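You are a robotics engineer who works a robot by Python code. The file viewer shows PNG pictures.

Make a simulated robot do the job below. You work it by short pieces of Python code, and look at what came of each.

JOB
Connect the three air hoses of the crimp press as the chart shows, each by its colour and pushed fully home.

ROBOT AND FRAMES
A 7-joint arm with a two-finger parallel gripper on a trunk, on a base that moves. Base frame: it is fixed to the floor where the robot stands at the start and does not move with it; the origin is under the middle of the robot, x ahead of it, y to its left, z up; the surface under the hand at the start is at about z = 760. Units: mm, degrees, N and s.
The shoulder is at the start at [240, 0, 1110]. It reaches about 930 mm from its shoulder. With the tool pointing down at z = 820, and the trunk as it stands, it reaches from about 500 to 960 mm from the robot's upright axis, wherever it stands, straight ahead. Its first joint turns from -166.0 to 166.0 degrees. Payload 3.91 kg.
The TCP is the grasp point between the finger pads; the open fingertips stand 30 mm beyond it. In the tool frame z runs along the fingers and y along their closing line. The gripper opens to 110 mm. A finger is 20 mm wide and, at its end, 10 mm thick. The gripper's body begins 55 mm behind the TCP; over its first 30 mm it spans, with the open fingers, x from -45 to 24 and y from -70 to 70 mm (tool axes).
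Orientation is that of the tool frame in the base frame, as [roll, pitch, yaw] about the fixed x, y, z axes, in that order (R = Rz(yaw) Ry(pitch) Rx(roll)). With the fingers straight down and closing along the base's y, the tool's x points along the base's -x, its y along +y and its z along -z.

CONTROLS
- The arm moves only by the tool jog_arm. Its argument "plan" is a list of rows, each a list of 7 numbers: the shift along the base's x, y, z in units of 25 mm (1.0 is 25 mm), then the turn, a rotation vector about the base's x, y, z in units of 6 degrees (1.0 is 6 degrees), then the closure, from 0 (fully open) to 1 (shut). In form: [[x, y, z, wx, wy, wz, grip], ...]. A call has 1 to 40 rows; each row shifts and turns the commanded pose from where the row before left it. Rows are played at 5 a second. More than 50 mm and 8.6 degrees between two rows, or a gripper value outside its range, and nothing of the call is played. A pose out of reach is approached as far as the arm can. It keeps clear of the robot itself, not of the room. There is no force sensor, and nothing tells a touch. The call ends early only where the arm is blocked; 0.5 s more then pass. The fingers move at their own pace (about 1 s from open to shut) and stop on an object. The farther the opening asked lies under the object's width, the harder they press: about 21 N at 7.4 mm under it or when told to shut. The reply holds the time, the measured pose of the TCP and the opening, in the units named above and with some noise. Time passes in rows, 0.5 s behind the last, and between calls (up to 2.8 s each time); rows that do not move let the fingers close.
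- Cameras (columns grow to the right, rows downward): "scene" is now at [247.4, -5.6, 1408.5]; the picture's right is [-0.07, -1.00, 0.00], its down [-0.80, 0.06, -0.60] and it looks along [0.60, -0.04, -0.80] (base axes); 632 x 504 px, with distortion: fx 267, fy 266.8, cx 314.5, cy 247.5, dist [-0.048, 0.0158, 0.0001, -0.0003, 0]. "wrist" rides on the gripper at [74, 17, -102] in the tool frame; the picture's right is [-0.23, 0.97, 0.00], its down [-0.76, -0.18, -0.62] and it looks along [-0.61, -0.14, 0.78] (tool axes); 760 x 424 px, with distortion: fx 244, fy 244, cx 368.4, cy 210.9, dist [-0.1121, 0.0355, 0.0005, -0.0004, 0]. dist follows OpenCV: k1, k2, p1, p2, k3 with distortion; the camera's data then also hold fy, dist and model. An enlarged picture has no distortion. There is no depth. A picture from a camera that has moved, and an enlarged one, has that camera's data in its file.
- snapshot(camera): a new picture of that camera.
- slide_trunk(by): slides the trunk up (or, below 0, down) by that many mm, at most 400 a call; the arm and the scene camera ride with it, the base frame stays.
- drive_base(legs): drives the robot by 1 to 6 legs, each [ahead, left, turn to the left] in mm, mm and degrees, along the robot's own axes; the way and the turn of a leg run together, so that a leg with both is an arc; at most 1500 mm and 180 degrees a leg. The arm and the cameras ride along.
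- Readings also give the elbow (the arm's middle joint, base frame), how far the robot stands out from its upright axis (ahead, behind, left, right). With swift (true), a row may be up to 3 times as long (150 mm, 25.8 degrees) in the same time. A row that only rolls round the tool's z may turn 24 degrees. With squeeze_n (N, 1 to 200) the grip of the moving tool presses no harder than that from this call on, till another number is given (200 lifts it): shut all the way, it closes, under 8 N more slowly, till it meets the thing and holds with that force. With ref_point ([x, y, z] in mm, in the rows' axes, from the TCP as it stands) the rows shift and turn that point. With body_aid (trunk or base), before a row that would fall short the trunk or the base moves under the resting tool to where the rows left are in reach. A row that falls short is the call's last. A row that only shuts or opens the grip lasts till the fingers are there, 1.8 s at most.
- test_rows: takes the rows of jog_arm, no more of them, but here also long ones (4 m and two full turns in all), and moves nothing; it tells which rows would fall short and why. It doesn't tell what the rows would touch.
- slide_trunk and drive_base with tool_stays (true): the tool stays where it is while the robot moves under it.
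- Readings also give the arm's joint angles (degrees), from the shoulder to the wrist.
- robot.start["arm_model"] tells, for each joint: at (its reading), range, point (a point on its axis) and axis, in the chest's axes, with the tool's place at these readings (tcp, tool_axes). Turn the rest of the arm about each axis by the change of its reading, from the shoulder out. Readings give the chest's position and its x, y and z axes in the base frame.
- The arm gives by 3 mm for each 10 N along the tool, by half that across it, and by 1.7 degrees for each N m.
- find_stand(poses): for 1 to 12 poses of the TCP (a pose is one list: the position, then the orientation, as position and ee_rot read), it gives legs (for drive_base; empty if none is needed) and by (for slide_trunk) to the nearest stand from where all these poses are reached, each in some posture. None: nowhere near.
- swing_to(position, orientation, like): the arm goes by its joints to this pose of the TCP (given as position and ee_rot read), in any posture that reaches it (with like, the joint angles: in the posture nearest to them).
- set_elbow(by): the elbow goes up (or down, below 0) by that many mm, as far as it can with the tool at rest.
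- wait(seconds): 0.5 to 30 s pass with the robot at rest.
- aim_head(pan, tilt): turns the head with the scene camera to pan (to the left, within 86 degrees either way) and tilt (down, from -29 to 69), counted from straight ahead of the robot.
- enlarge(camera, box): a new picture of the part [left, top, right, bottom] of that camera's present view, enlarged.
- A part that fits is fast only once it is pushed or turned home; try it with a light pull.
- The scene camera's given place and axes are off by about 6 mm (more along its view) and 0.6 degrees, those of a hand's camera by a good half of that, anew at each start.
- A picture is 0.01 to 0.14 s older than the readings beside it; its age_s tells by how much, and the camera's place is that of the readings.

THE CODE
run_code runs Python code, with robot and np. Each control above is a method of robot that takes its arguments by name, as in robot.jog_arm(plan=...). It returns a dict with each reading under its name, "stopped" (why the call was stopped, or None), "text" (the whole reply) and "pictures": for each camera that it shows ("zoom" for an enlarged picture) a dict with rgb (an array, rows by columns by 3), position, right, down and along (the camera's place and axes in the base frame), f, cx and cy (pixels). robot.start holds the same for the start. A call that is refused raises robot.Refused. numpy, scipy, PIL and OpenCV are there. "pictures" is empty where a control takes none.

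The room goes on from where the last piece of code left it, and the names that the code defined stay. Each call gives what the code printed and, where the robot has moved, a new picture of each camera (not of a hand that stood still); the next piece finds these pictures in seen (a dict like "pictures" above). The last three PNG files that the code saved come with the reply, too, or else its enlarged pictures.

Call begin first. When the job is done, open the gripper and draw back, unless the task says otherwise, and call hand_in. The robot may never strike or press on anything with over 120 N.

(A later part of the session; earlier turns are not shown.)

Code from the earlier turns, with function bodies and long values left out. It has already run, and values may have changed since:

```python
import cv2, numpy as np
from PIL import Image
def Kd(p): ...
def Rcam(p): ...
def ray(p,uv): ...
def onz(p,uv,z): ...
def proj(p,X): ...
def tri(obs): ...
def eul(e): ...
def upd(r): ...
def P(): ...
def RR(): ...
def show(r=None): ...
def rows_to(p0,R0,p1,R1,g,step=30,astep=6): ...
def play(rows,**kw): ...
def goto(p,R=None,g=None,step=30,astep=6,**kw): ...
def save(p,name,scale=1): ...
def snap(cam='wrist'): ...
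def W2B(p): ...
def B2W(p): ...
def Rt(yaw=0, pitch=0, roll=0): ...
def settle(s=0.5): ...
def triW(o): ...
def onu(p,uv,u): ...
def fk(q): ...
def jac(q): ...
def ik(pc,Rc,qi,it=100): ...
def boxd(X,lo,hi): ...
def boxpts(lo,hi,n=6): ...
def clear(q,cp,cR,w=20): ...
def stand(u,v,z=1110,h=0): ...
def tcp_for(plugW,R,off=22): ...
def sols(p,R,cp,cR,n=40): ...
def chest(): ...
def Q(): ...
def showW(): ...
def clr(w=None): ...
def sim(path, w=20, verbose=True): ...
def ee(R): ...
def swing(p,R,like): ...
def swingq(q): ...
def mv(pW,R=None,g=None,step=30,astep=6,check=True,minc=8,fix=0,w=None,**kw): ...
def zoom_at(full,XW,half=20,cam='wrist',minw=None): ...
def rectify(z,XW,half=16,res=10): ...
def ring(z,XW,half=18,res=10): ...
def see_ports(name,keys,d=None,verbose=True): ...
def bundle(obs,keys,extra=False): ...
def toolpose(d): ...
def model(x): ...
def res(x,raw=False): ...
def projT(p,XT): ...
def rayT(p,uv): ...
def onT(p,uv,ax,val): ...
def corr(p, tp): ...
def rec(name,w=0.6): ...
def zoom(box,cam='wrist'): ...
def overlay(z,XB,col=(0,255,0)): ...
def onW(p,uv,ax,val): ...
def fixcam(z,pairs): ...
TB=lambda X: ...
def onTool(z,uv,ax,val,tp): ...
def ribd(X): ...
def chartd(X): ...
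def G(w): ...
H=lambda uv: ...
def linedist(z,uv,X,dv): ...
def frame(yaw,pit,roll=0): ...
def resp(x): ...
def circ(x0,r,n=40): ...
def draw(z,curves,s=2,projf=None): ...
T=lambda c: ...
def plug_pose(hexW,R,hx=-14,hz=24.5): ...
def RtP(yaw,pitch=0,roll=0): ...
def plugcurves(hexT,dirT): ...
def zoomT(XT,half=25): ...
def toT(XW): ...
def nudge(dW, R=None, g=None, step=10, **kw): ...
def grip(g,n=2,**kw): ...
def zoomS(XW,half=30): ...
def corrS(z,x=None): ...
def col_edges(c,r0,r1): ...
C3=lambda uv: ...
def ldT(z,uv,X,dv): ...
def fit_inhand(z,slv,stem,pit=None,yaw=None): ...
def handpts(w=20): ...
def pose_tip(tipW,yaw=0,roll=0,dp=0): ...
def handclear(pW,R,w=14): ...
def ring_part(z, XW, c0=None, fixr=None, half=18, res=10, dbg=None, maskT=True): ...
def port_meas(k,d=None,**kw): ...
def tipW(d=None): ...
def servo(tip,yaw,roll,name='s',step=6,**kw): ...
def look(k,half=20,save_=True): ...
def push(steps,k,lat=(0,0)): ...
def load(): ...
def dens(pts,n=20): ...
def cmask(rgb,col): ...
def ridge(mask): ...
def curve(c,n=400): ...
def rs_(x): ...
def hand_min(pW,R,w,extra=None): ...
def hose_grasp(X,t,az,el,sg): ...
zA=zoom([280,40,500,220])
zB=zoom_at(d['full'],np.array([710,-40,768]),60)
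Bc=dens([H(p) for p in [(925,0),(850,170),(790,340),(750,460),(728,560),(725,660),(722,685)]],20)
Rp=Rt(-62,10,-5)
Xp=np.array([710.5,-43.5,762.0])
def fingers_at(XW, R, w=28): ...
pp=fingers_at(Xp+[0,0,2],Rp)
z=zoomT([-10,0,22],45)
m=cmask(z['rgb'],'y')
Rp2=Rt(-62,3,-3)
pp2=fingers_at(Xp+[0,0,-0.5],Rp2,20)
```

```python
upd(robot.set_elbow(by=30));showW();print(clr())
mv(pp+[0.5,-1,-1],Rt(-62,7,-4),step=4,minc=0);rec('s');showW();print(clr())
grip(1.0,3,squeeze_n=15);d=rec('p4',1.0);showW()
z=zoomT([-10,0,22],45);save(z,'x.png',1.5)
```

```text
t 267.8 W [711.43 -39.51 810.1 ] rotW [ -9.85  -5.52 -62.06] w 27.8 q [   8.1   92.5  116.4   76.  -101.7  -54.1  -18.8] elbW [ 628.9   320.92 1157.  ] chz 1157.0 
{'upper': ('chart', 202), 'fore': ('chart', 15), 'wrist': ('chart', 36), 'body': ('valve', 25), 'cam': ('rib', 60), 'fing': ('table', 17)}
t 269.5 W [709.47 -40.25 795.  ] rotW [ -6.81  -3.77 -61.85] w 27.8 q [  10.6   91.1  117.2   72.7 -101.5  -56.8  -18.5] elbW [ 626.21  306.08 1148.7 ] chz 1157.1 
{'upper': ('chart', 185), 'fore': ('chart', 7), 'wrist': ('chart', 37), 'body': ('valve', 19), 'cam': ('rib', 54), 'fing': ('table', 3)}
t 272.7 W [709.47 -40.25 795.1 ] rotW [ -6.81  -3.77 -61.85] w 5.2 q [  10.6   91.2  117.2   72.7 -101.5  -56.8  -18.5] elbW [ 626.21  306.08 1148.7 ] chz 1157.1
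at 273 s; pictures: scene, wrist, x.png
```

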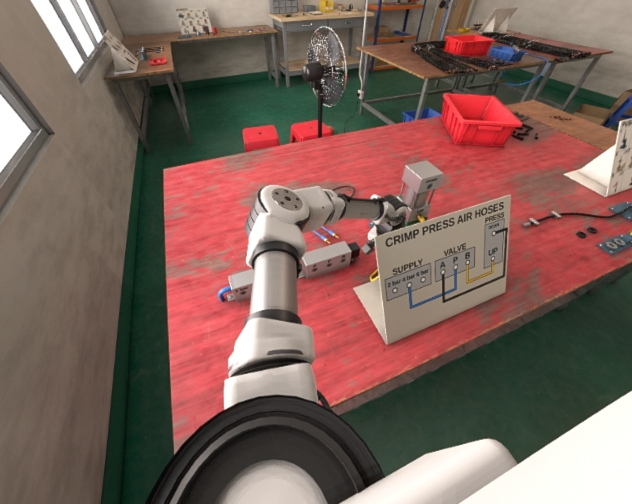

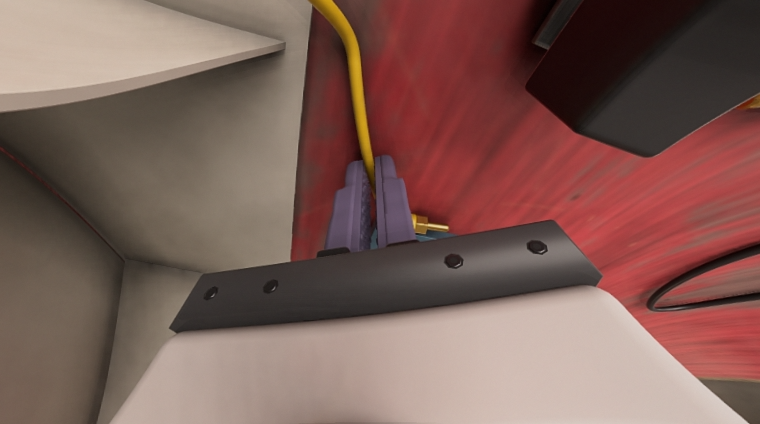

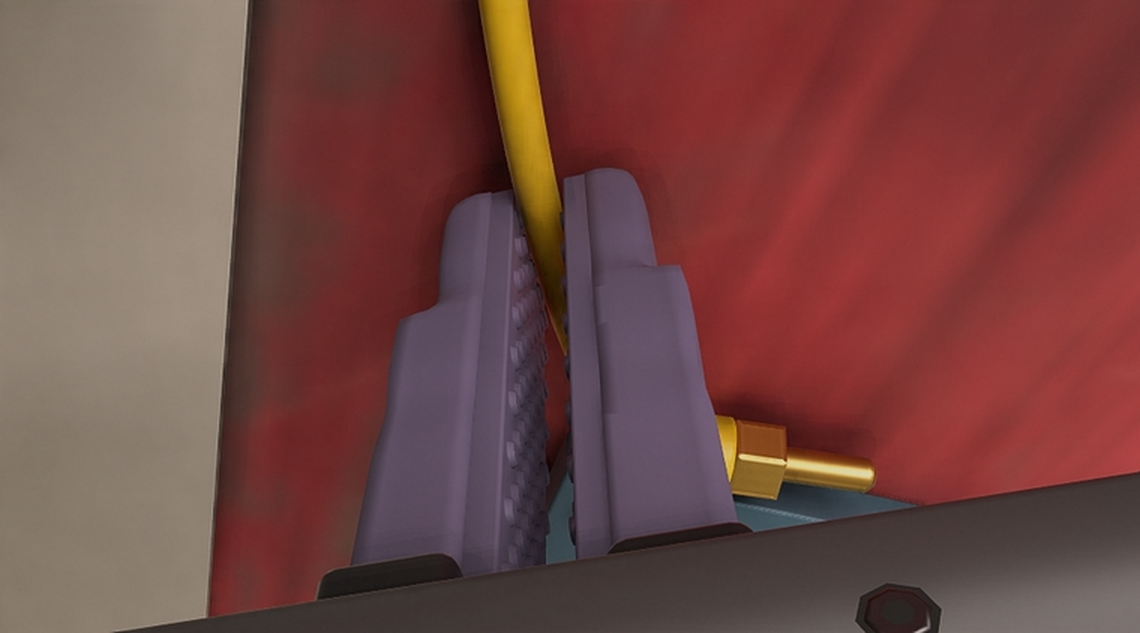

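```python
path=[([705,-10,835],Rt(-58,5,-4)),([695,70,850],Rt(-40,0,0)),([680,150,850],Rt(-5,0,0)),([670,205,850],Rt(40,0,0)),([665,245,850],Rt(75,0,0))]
sim([(W2B(p),R) for p,R in path],6)
for p,R in path: mv(p,R,step=10,astep=4,minc=3);showW()
d=rec('p5',1.0);print(clr())
zs=corrS(zoomS([660,170,820],130));save(zs,'y.png',1.5)
```

```text
sim ok True {'upper': ('chart', 207), 'fore': ('chart', 17), 'wrist': ('chart', 13), 'body': ('rib', 18), 'cam': ('chart', 32), 'fing': ('table', 23)} q [ -19.41  119.73  131.47  117.84 -104.66  -42.26 -155.58]
t 274.3 W [705.75 -10.35 834.6 ] rotW [ -5.21  -4.18 -57.98] w 5.2 q [   5.5   96.2  116.1   80.7 -103.1  -59.1  -23.7] elbW [ 631.37  335.47 1181.  ] chz 1158.2 
t 276.6 W [695.1   69.94 850.  ] rotW [ -0.1   0.1 -40.3] w 5.2 q [  -1.7  103.5  119.5   93.4 -103.4  -60.7  -44.5] elbW [ 630.09  385.26 1226.5 ] chz 1158.1 
t 279.0 W [677.87 150.74 850.2 ] rotW [ 0.2  0.  -4.7] w 5.2 q [ -12.9  107.9  120.7  106.7 -100.9  -56.6  -81. ] elbW [ 621.23  447.85 1247.8 ] chz 1155.5 
t 282.0 W [671.7  204.95 850.5 ] rotW [ 0.2  0.1 39.9] w 5.2 q [ -22.8  105.8  117.9  113.3  -95.   -58.5 -125.1] elbW [ 613.18  511.85 1240.2 ] chz 1159.0 
t 284.2 W [664.64 244.27 850.5 ] rotW [-0.4  0.  74.6] w 5.2 q [ -27.8  108.7  119.5  117.7  -94.5  -56.2 -158.4] elbW [ 596.9   537.71 1257.  ] chz 1156.3 
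{'upper': ('table', 357), 'fore': ('chart', 100), 'wrist': ('chart', 99), 'body': ('valve', 75), 'cam': ('chart', 57), 'fing': ('table', 60)}
at 286 s; pictures: scene, wrist, y.png
```

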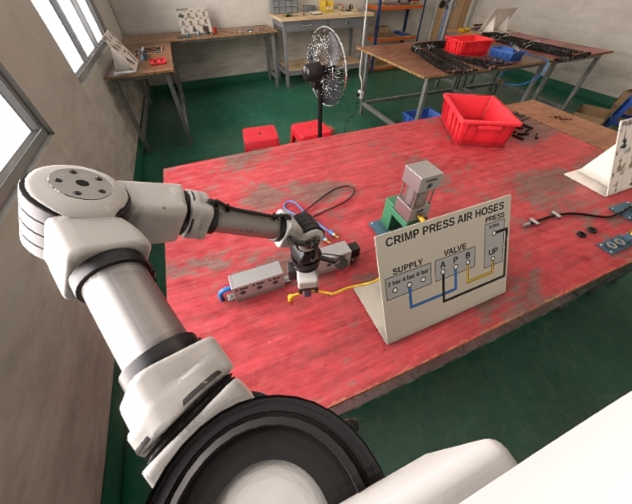

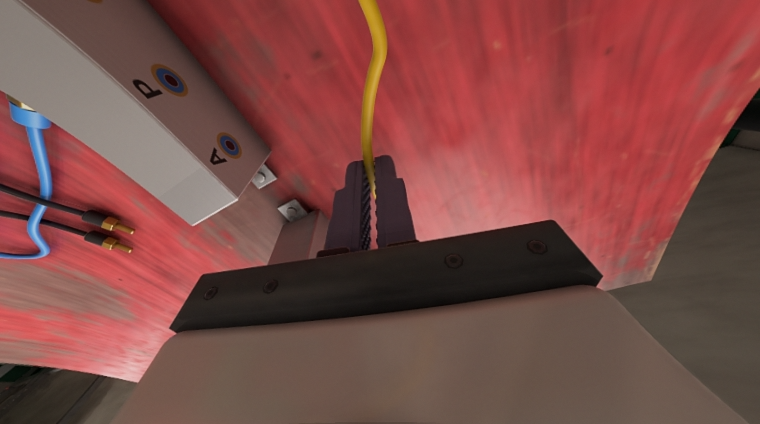

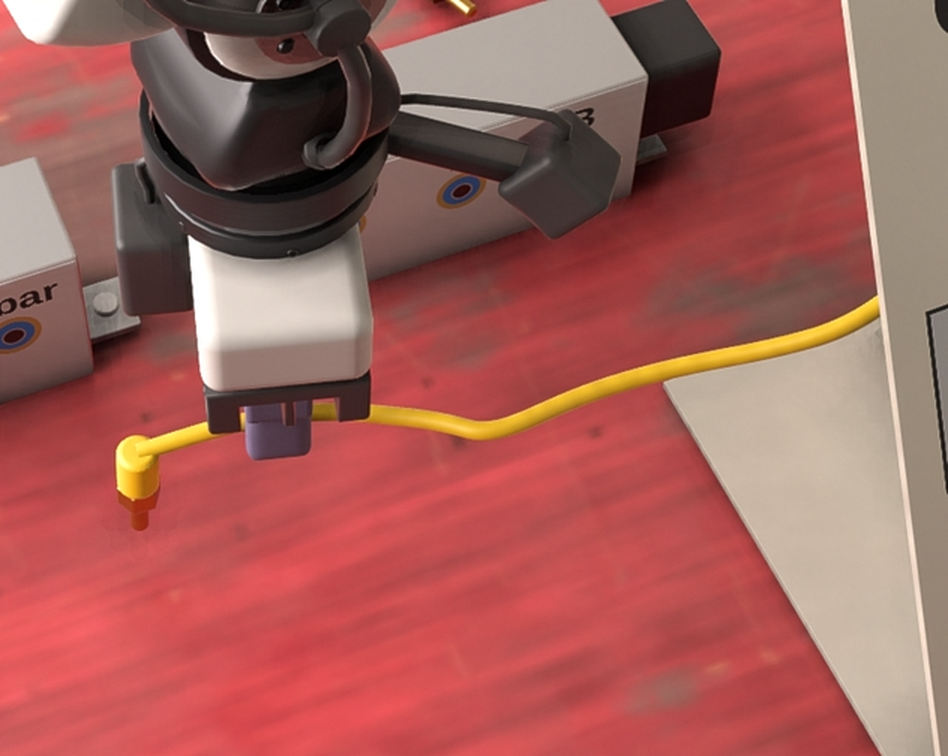

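```python
ims=[]
for v_ in (265,280,290):
    mv([668,v_,852],Rt(82,0,0),step=5,astep=3);d=rec('s',0.8);showW();print(load())
    zs=corrS(zoomS([665,170,825],120));ims.append(zs['rgb'][150:400])
Image.fromarray(np.vstack(ims)).resize((948,1125)).save('y.png')
```

```text
t 290.1 W [668.51 265.26 850.9 ] rotW [-0.1  0.2 82.2] w 5.2 q [ -32.4  106.5  117.6  118.4  -92.7  -58.3 -163.4] elbW [ 588.94  564.14 1243.2 ] chz 1156.4 
('tilt', array([0., 0.]), 'fk-pos', array([ 0.76, -1.06, -0.77]))
t 292.2 W [668.05 280.44 852.1 ] rotW [ 0.   0.2 82.1] w 5.2 q [ -34.8  107.   117.5  119.4  -92.6  -58.1 -162. ] elbW [ 577.45  577.68 1247.6 ] chz 1156.4 
('tilt', array([ 0.3, -1. ]), 'fk-pos', array([ 1.51, -1.09,  0.24]))
t 294.0 W [667.73 288.64 852.8 ] rotW [ 0.4 -0.5 82.2] w 5.2 q [ -36.4  107.2  117.6  120.5  -91.6  -57.4 -161.8] elbW [ 577.61  586.02 1248.1 ] chz 1156.5 
('tilt', array([-0.3, -2.2]), 'fk-pos', array([ 0.35, -0.99, -0.61]))
at 294 s; pictures: scene, wrist, y.png
```

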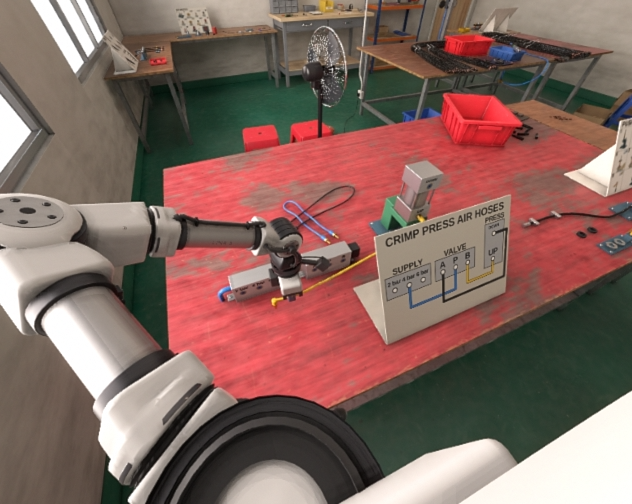

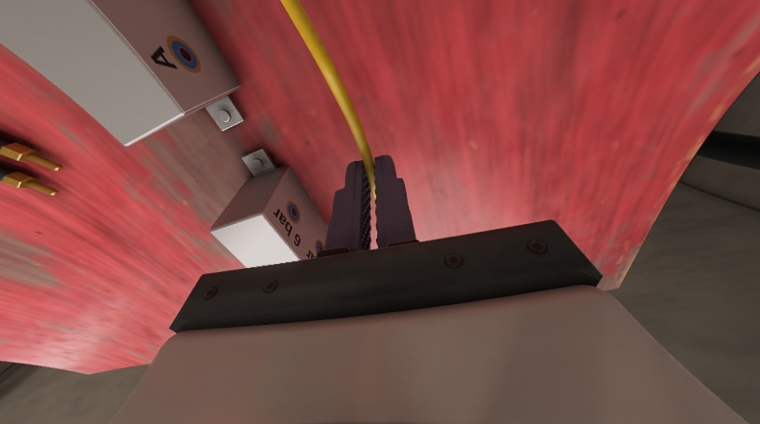

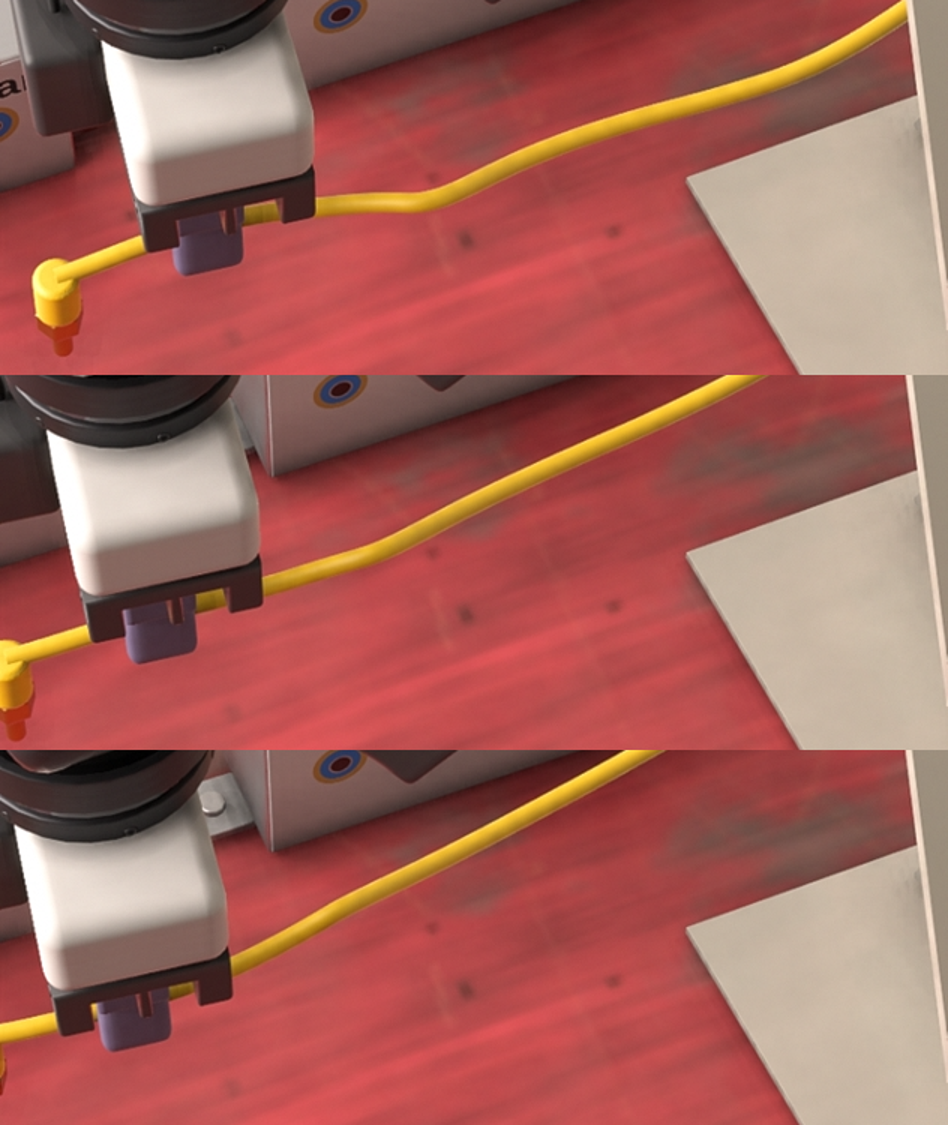

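```python
mv([672,268,850],Rt(75,0,0),step=5,astep=3);settle(1.5)
path=[([672,266,840],Rt(75)),([666,258,835],Rt(73)),([659,248,826],Rt(70)),([653,239,812],Rt(68)),([648,232,797],Rt(66))]
for p,R in path: mv(p,R,step=5,astep=3,minc=3)
d=rec('p6',1.0);showW();print(clr())
zs=corrS(zoomS([660,230,790],120));save(zs,'y.png',1.5)
```

```text
t 304.5 W [649.46 232.04 797.6 ] rotW [ 0.2  0.2 65.6] w 5.2 q [ -25.7  100.4  122.1  116.3  -85.5  -56.7 -154.7] elbW [ 610.28  529.09 1202.9 ] chz 1155.4 
{'upper': ('supply', 341), 'fore': ('chart', 85), 'wrist': ('valve', 77), 'body': ('valve', 32), 'cam': ('chart', 55), 'fing': ('table', 7)}
at 304 s; pictures: scene, wrist, y.png
```

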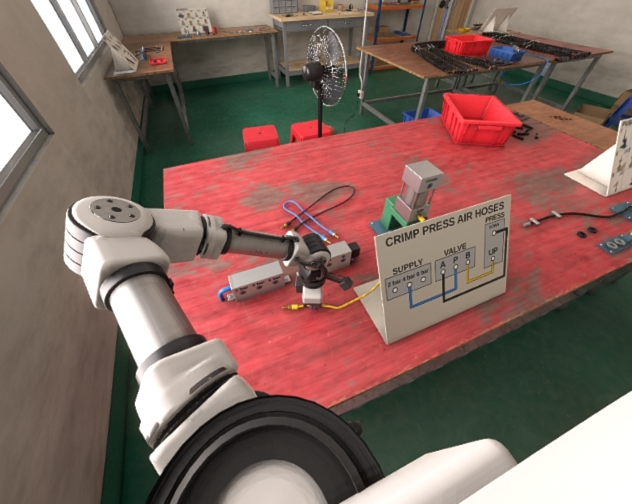

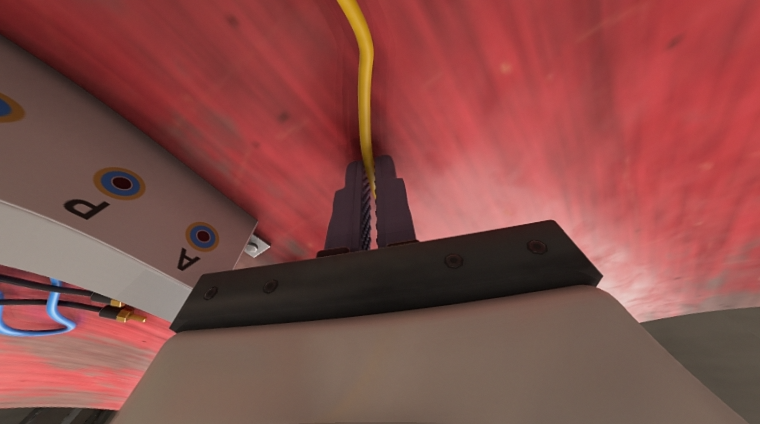

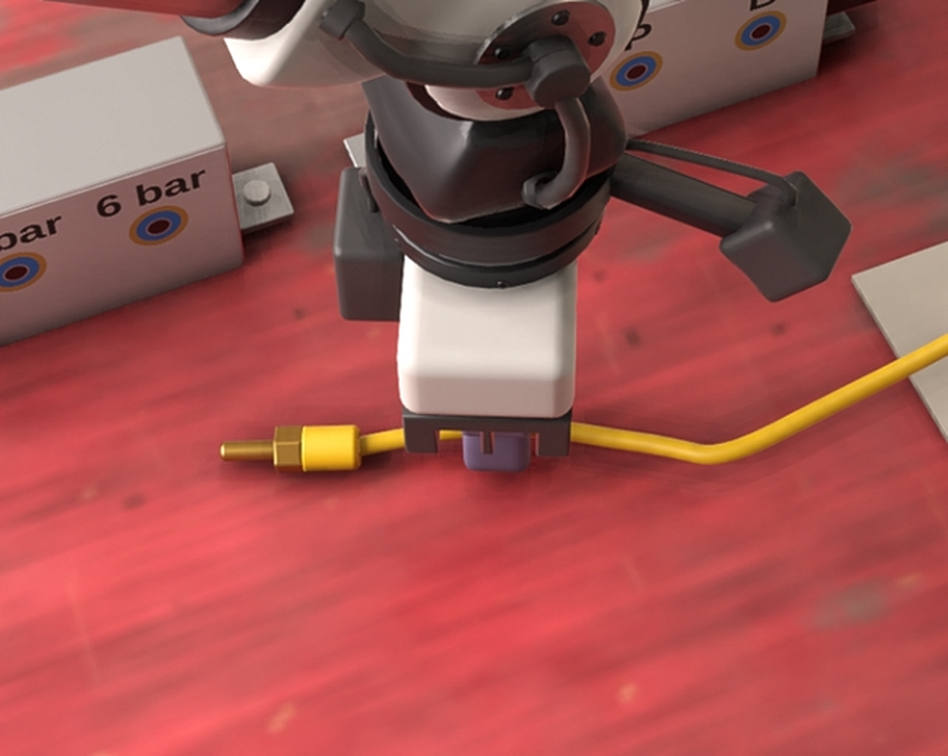

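```python
nudge([0,0,-2.5])
for w in (10,16,22,30): grip(G(w),2,squeeze_n=200)
d=rec('p7',2.0);showW()
zs=corrS(zoomS([660,230,790],120));save(zs,'y.png',1.5)
```

```text
t 310.8 W [649.02 232.43 793.8 ] rotW [ 0.2  0.2 65.6] w 29.7 q [ -25.6  100.1  122.4  116.1  -85.2  -56.6 -154.8] elbW [ 611.43  530.72 1199.1 ] chz 1155.4
at 311 s; pictures: scene, wrist, y.png
```

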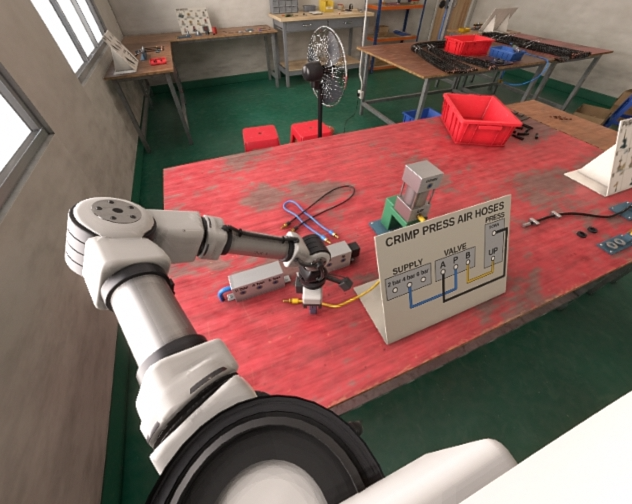

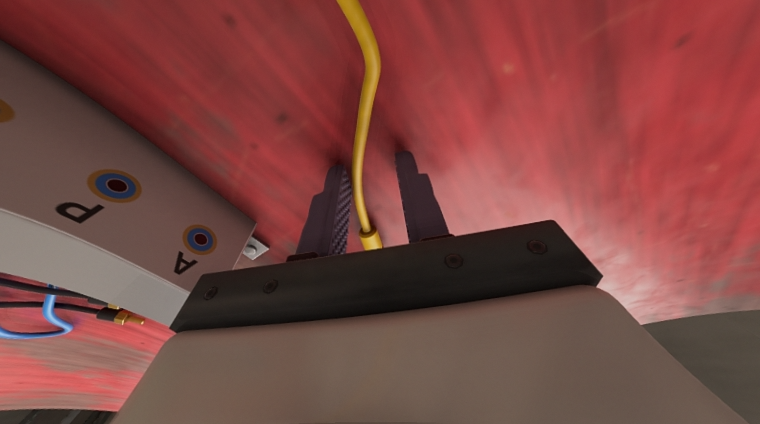

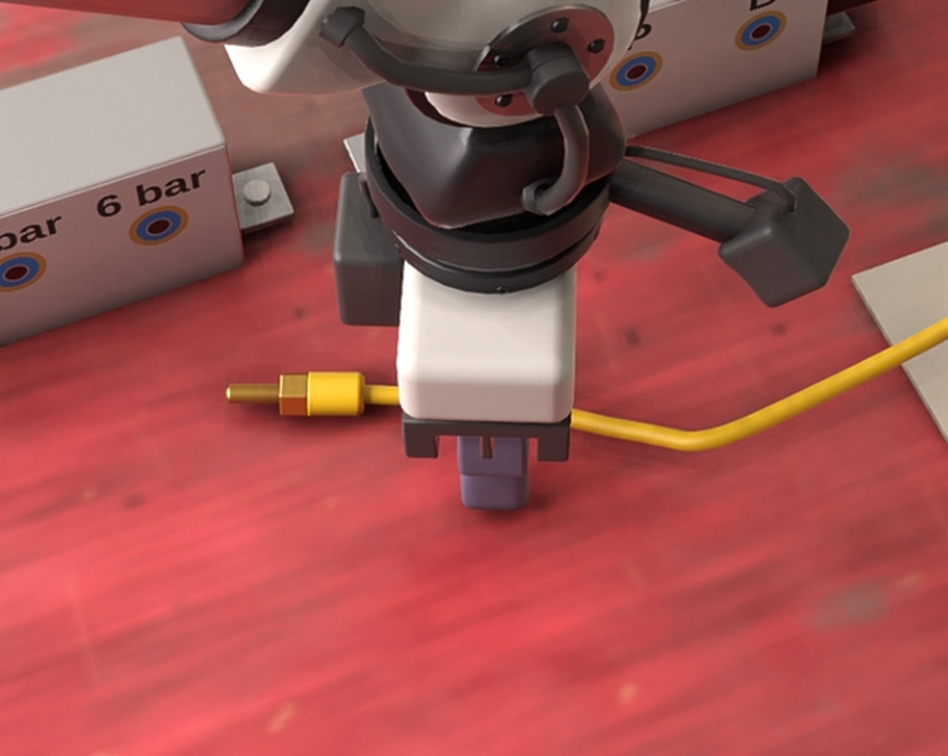

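```python
z=zoomT([-15,0,25],35);a=z['rgb']
for w in (38,46,54): grip(G(w),2)
d=rec('p8',2.0);showW()
z=zoomT([-15,0,25],35);Image.fromarray(np.hstack([a,z['rgb']])).save('x.png')
zs=corrS(zoomS([660,230,790],120));save(zs,'y.png',1.5)
```

```text
t 315.4 W [649.02 232.43 793.8 ] rotW [ 0.2  0.2 65.6] w 53.9 q [ -25.6  100.1  122.4  116.1  -85.2  -56.6 -154.8] elbW [ 611.43  530.72 1199.1 ] chz 1155.4
at 315 s; pictures: scene, wrist, x.png, y.png
```

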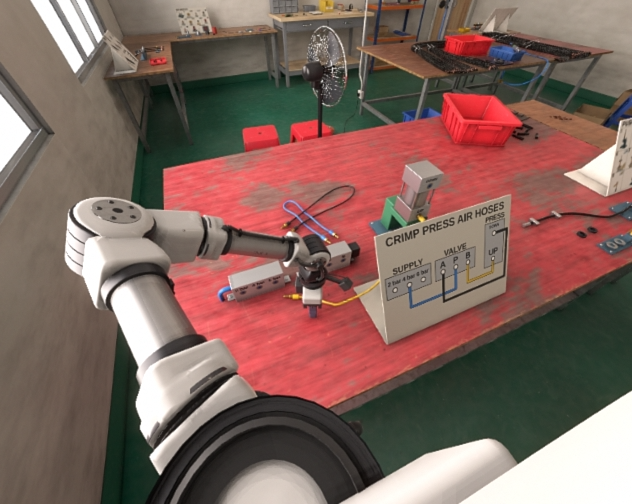

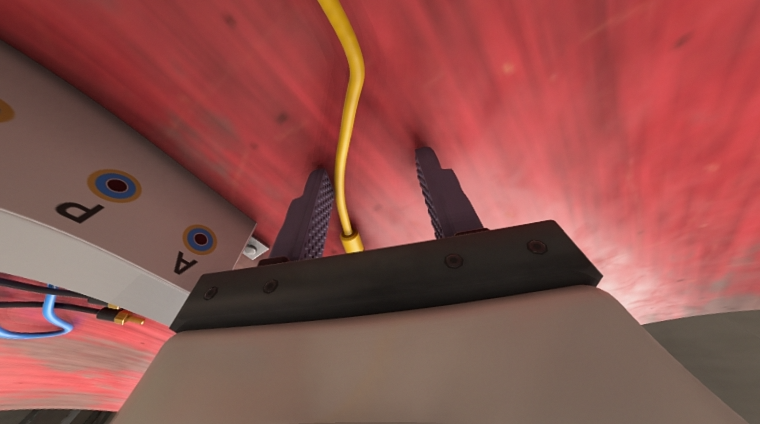

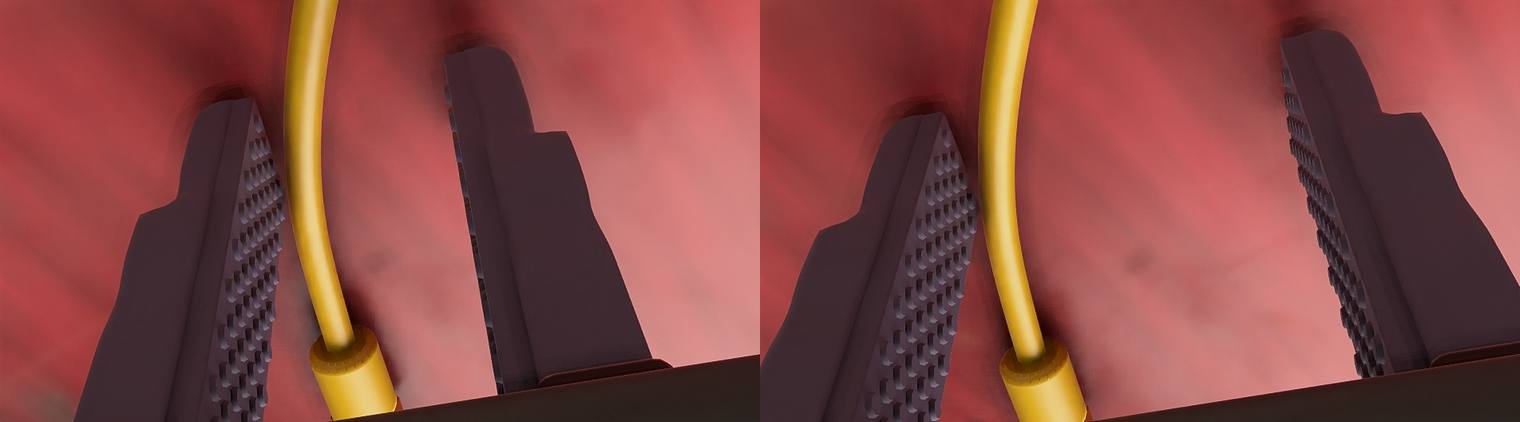

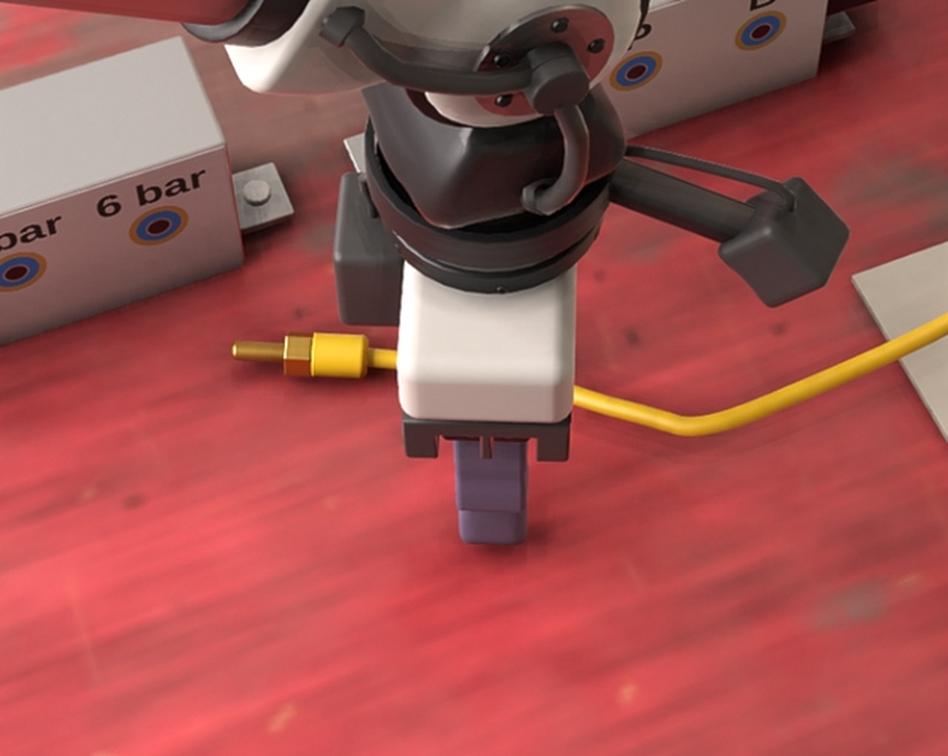

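```python
rear=onW(z,(276,358),2,767);s1=onW(zs,(367/1.5,356/1.5),2,767);s2=onW(zs,(234/1.5,351/1.5),2,767)
yawp=np.degrees(np.arctan2(*(s2-s1)[[1,0]]));print(rear,toT(rear),s1,s2,yawp)
def dirv(a): return np.array([np.cos(np.radians(a)),np.sin(np.radians(a)),0])
tp=d['tp'];edge0=B2W(tp[0]+tp[1].apply([10,-27,27]));print('edge now',edge0)
right=dirv(yawp-90)
edge1=rear+right*3.5-dirv(yawp)*0.5
def tcp_edge(edge,yaw,w):
    R=Rt(yaw);p=edge-B2W(R.apply([10,-w/2,27]));p[2]=793.0;return p,R
yg=yawp-18
e0=B2W(tp[0]+tp[1].apply([10,-24,27]))
p,R=tcp_edge(e0,yg,32);print(p,tcp_edge(edge1,yg,32)[0])
# narrow the fingers while the far finger stays put
for w in (47,40,32):
    nudge(B2W(RR().apply([0,-3.6,0])),g=G(w));settle(0.5)
mv(p,R,step=4,astep=3,minc=0);rec('s');showW()
p,R=tcp_edge(edge1-dirv(yawp)*6,yg,32);mv(p,R,step=4,minc=0);d=rec('p9',1.0);showW()
z=zoomT([-5,0,25],30);save(z,'x.png',1.5)
```

```text
[692.59 262.73 767.  ] [-45.33 -26.77  26.58] [692.2  260.44 767.  ] [710.54 300.82 767.  ] 65.58001941021676
edge now [670.04 212.2  766.73]
[662.24 231.61 793.  ] [690.51 279.   793.  ]
t 321.7 W [663.93 230.81 794.8 ] rotW [-0.2 -0.1 48. ] w 31.8 q [ -25.2  100.4  122.3  114.2  -86.3  -56.4 -135.3] elbW [ 611.9   532.86 1202.7 ] chz 1154.2 
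t 325.7 W [687.22 275.36 794.  ] rotW [-0.1 -0.1 47.4] w 31.8 q [ -30.6  100.7  123.3  112.5  -87.3  -55.2 -127.3] elbW [ 599.26  559.79 1203.5 ] chz 1157.9
at 326 s; pictures: scene, wrist, x.png
```

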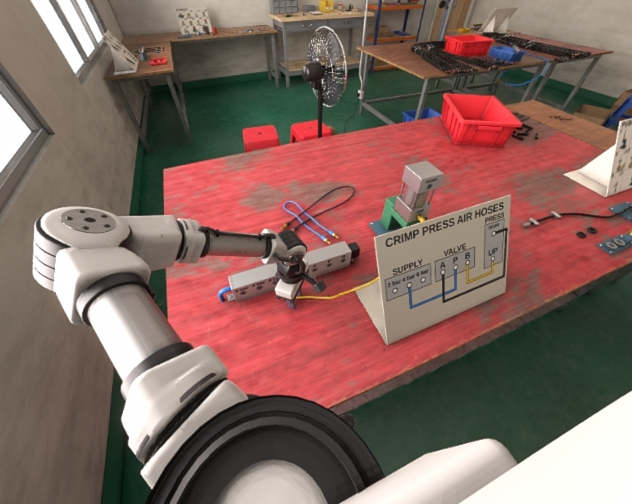

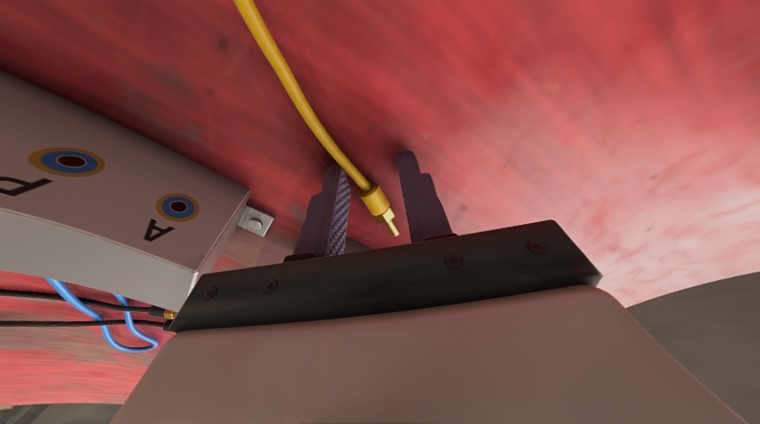

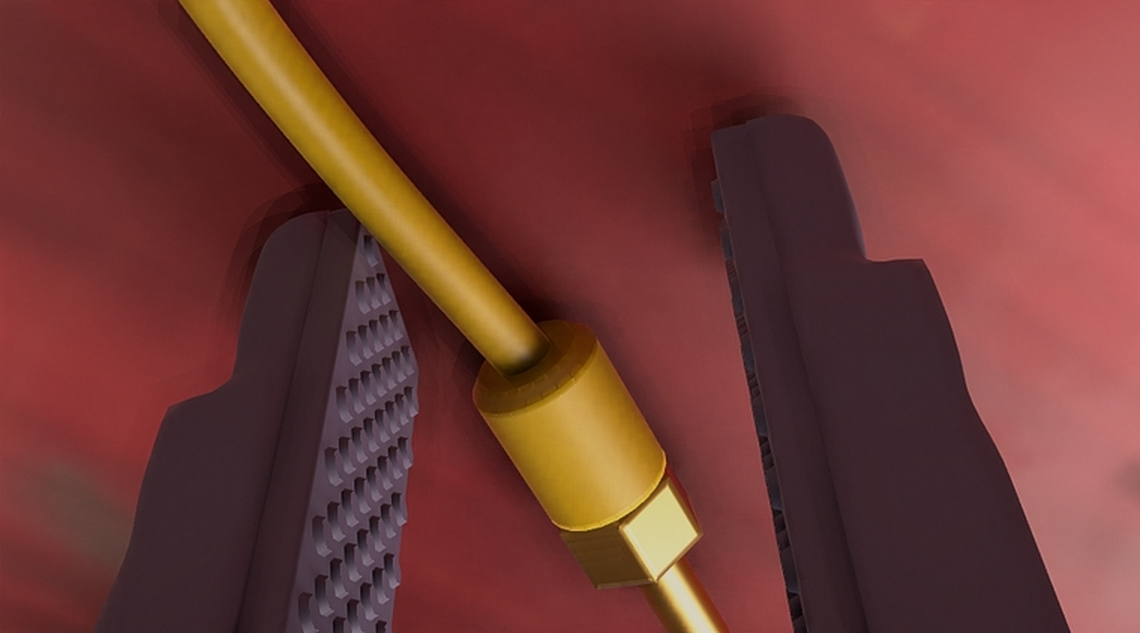

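```python
S15=lambda uv:(uv[0]/1.5,uv[1]/1.5)
r_=onW(z,S15((527,360)),2,767);h_=onW(z,S15((640,535)),2,767);print(toT(r_),toT(h_),np.degrees(np.arctan2(*(h_-r_)[[1,0]])))
a=toT(r_);print(a)
nudge(B2W(RR().apply([-11,4.0,0])),step=3);d=rec('p10',1.0);showW()
z=zoomT([-5,0,25],30);Image.fromarray(draw(z,plugcurves([-14,0,26],[-1,0,0]),projf=projT)).save('x.png')
```

```text
[-9.82 -4.95 26.79] [-34.67   1.84  26.83] 62.78607210072443
[-9.82 -4.95 26.79]
t 327.9 W [690.9  285.16 793.6 ] rotW [-0.1 -0.1 47.4] w 31.8 q [ -31.6  100.8  123.9  112.1  -87.5  -54.6 -125.7] elbW [ 595.2  567.2 1209. ] chz 1160.4
at 328 s; pictures: scene, wrist, x.png
```

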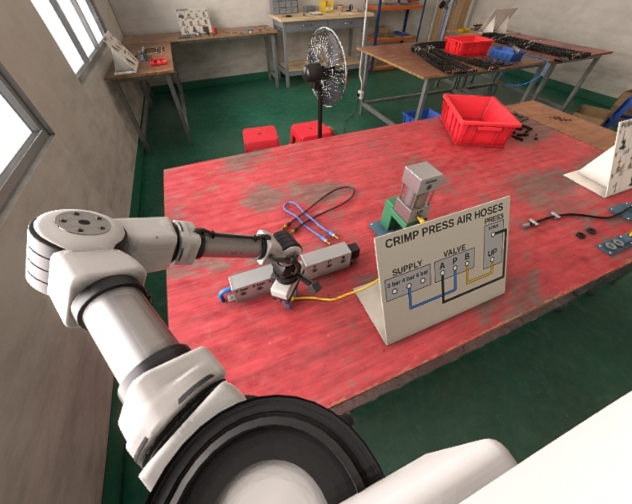

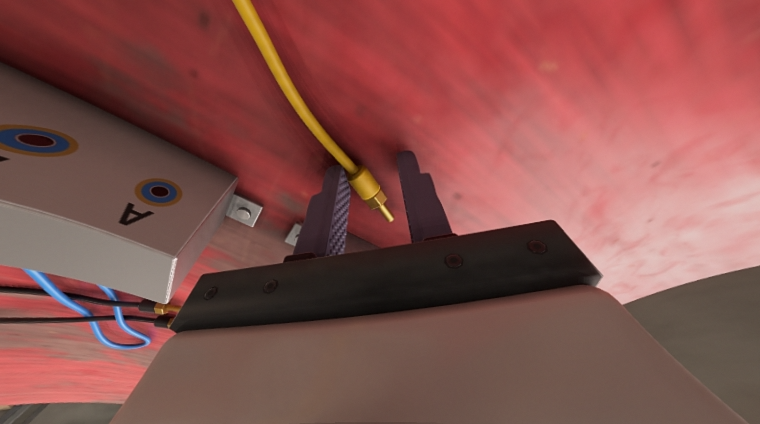

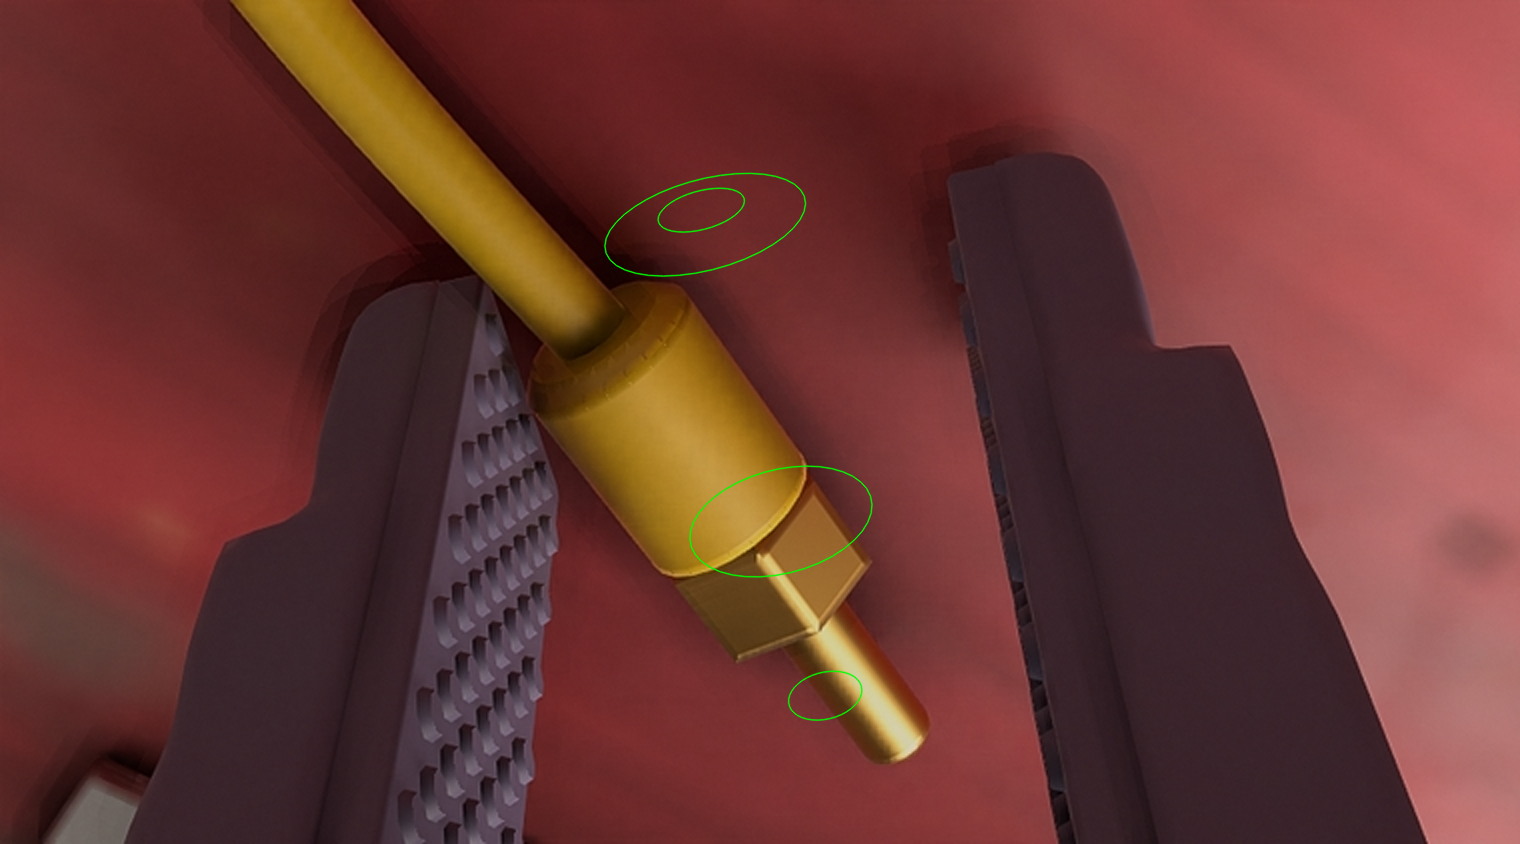

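```python
tp=d['tp'];C=B2W(tp[0]+tp[1].apply([1,-16,27]));R=Rt(60)
p=C-B2W(R.apply([10.5,-14,27]));p[2]=791.8
nudge(p-B2W(tp[0]),R*tp[1].inv()*RR(),step=3);d=rec('p11',1.0);showW();print(B2W(d['tp'][0]))
z=zoomT([-5,0,25],30);Image.fromarray(draw(z,plugcurves([-14,-8,25],[-1,0,0]),projf=projT)).save('x.png')
```

```text
t 329.9 W [696.13 288.83 792.9 ] rotW [ 0.1  0.3 60. ] w 31.8 q [ -31.9  101.1  123.9  111.3  -89.   -54.7 -136.3] elbW [ 595.8   566.66 1205.9 ] chz 1157.5 
[696.01 289.36 792.71]
at 330 s; pictures: scene, wrist, x.png
```

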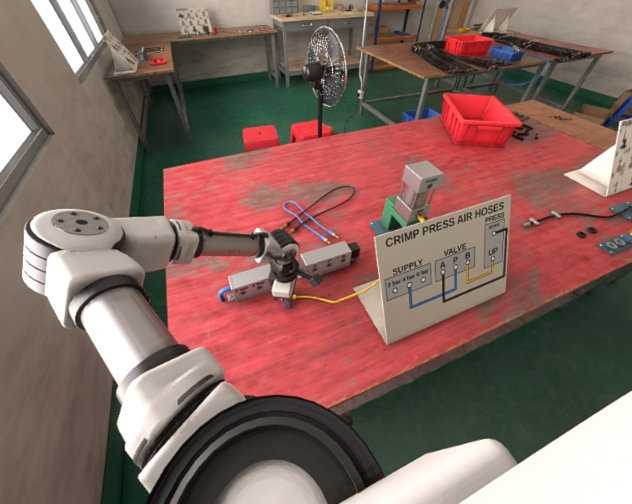

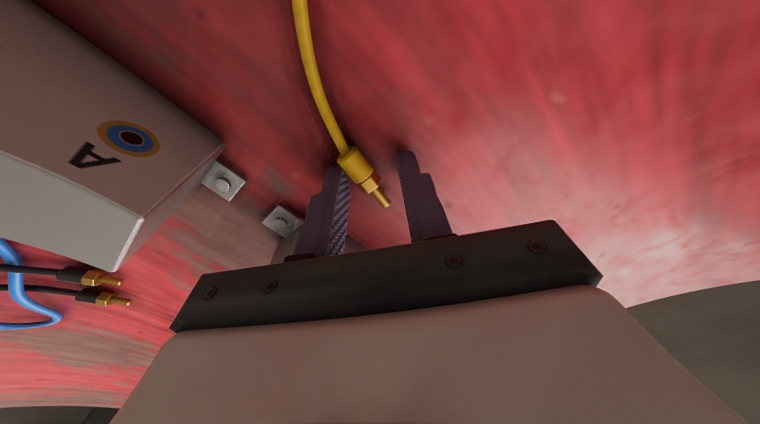

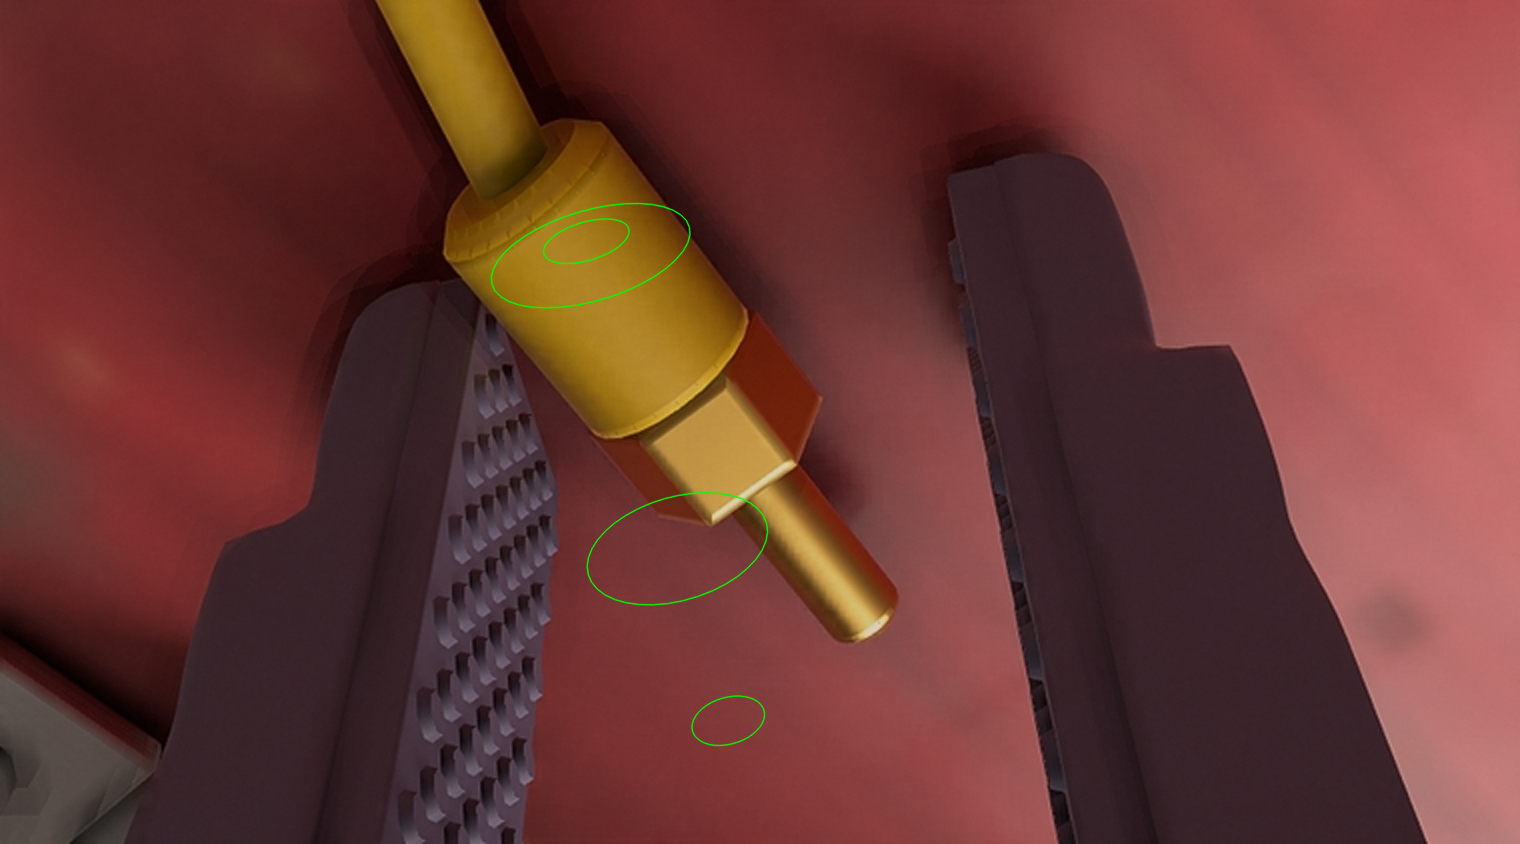

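```python
nudge(B2W(RR().apply([5,-3,0]))+[0,0,-0.8],step=6);d=rec('p12',1.0);showW();print(B2W(d['tp'][0]))
z=zoomT([-5,0,25],30);Image.fromarray(draw(z,plugcurves([-14,-8,25],[-1,0,0]),projf=projT)).save('x.png')
```

```text
t 331.6 W [696.  282.7 790.4] rotW [ 0.2  0.2 60. ] w 31.8 q [ -31.1  100.7  123.7  110.9  -88.8  -55.  -136.9] elbW [ 595.96  561.57 1202.6 ] chz 1157.5 
[696.21 282.83 790.81]
at 332 s; pictures: scene, wrist, x.png
```

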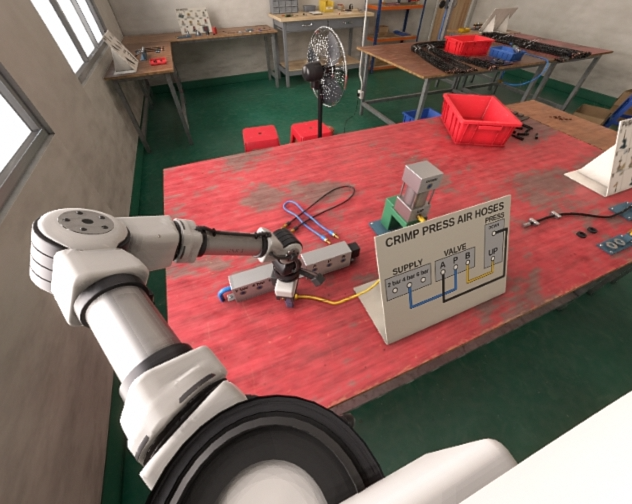

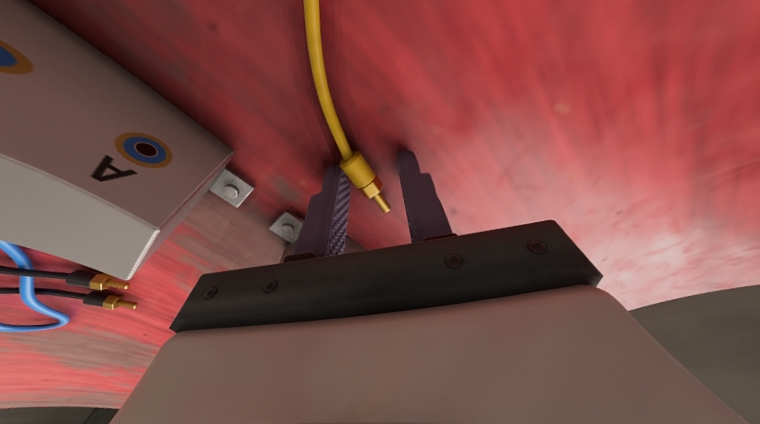

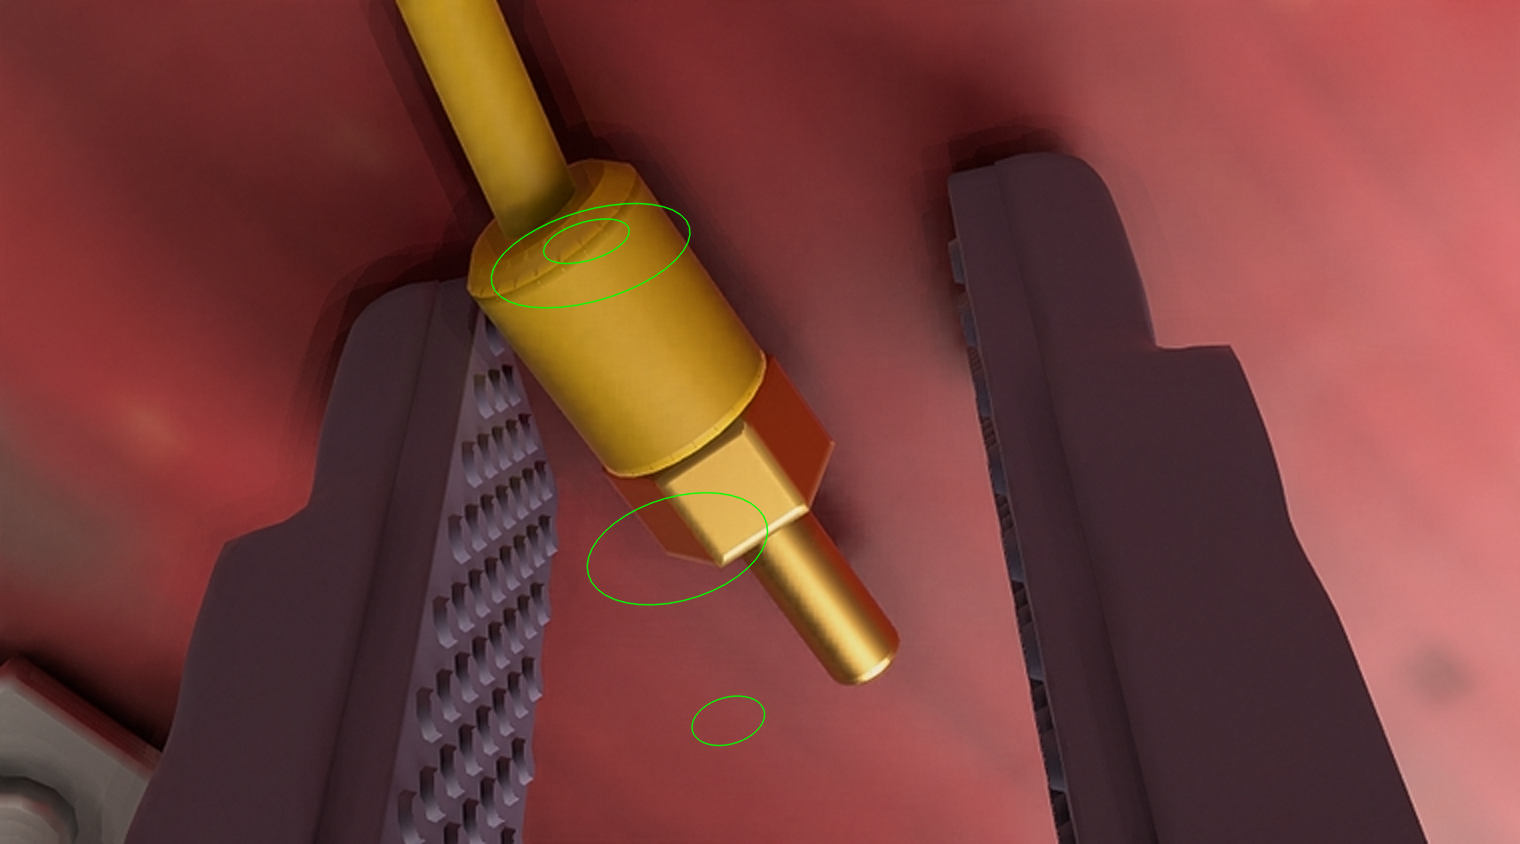

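```python
nudge(B2W(RR().apply([1.5,-1,0]))+[0,0,0.5],step=6)
grip(G(22),2);grip(1.0,3);settle(0.8);nudge([0,-10,45],step=10);d=rec('p13',1.0);showW()
zg=zoomT([-8,0,24],25)
Image.fromarray(draw(zg,plugcurves([-12.3,0,22.7],[-1,0,-0.017]),projf=projT)).save('x.png')
tp=d['tp'];zs=corrS(zoomS(B2W(tp[0]+tp[1].apply([-5,0,15])),10));save(zs,'y.png',2)
```

```text
t 337.3 W [694.09 272.95 837.7 ] rotW [ 0.1  0.2 59.9] w 13.9 q [ -31.8  104.6  119.1  113.2  -93.5  -57.9 -136.5] elbW [ 593.21  558.37 1232.8 ] chz 1159.3
at 337 s; pictures: scene, wrist, x.png, y.png
```

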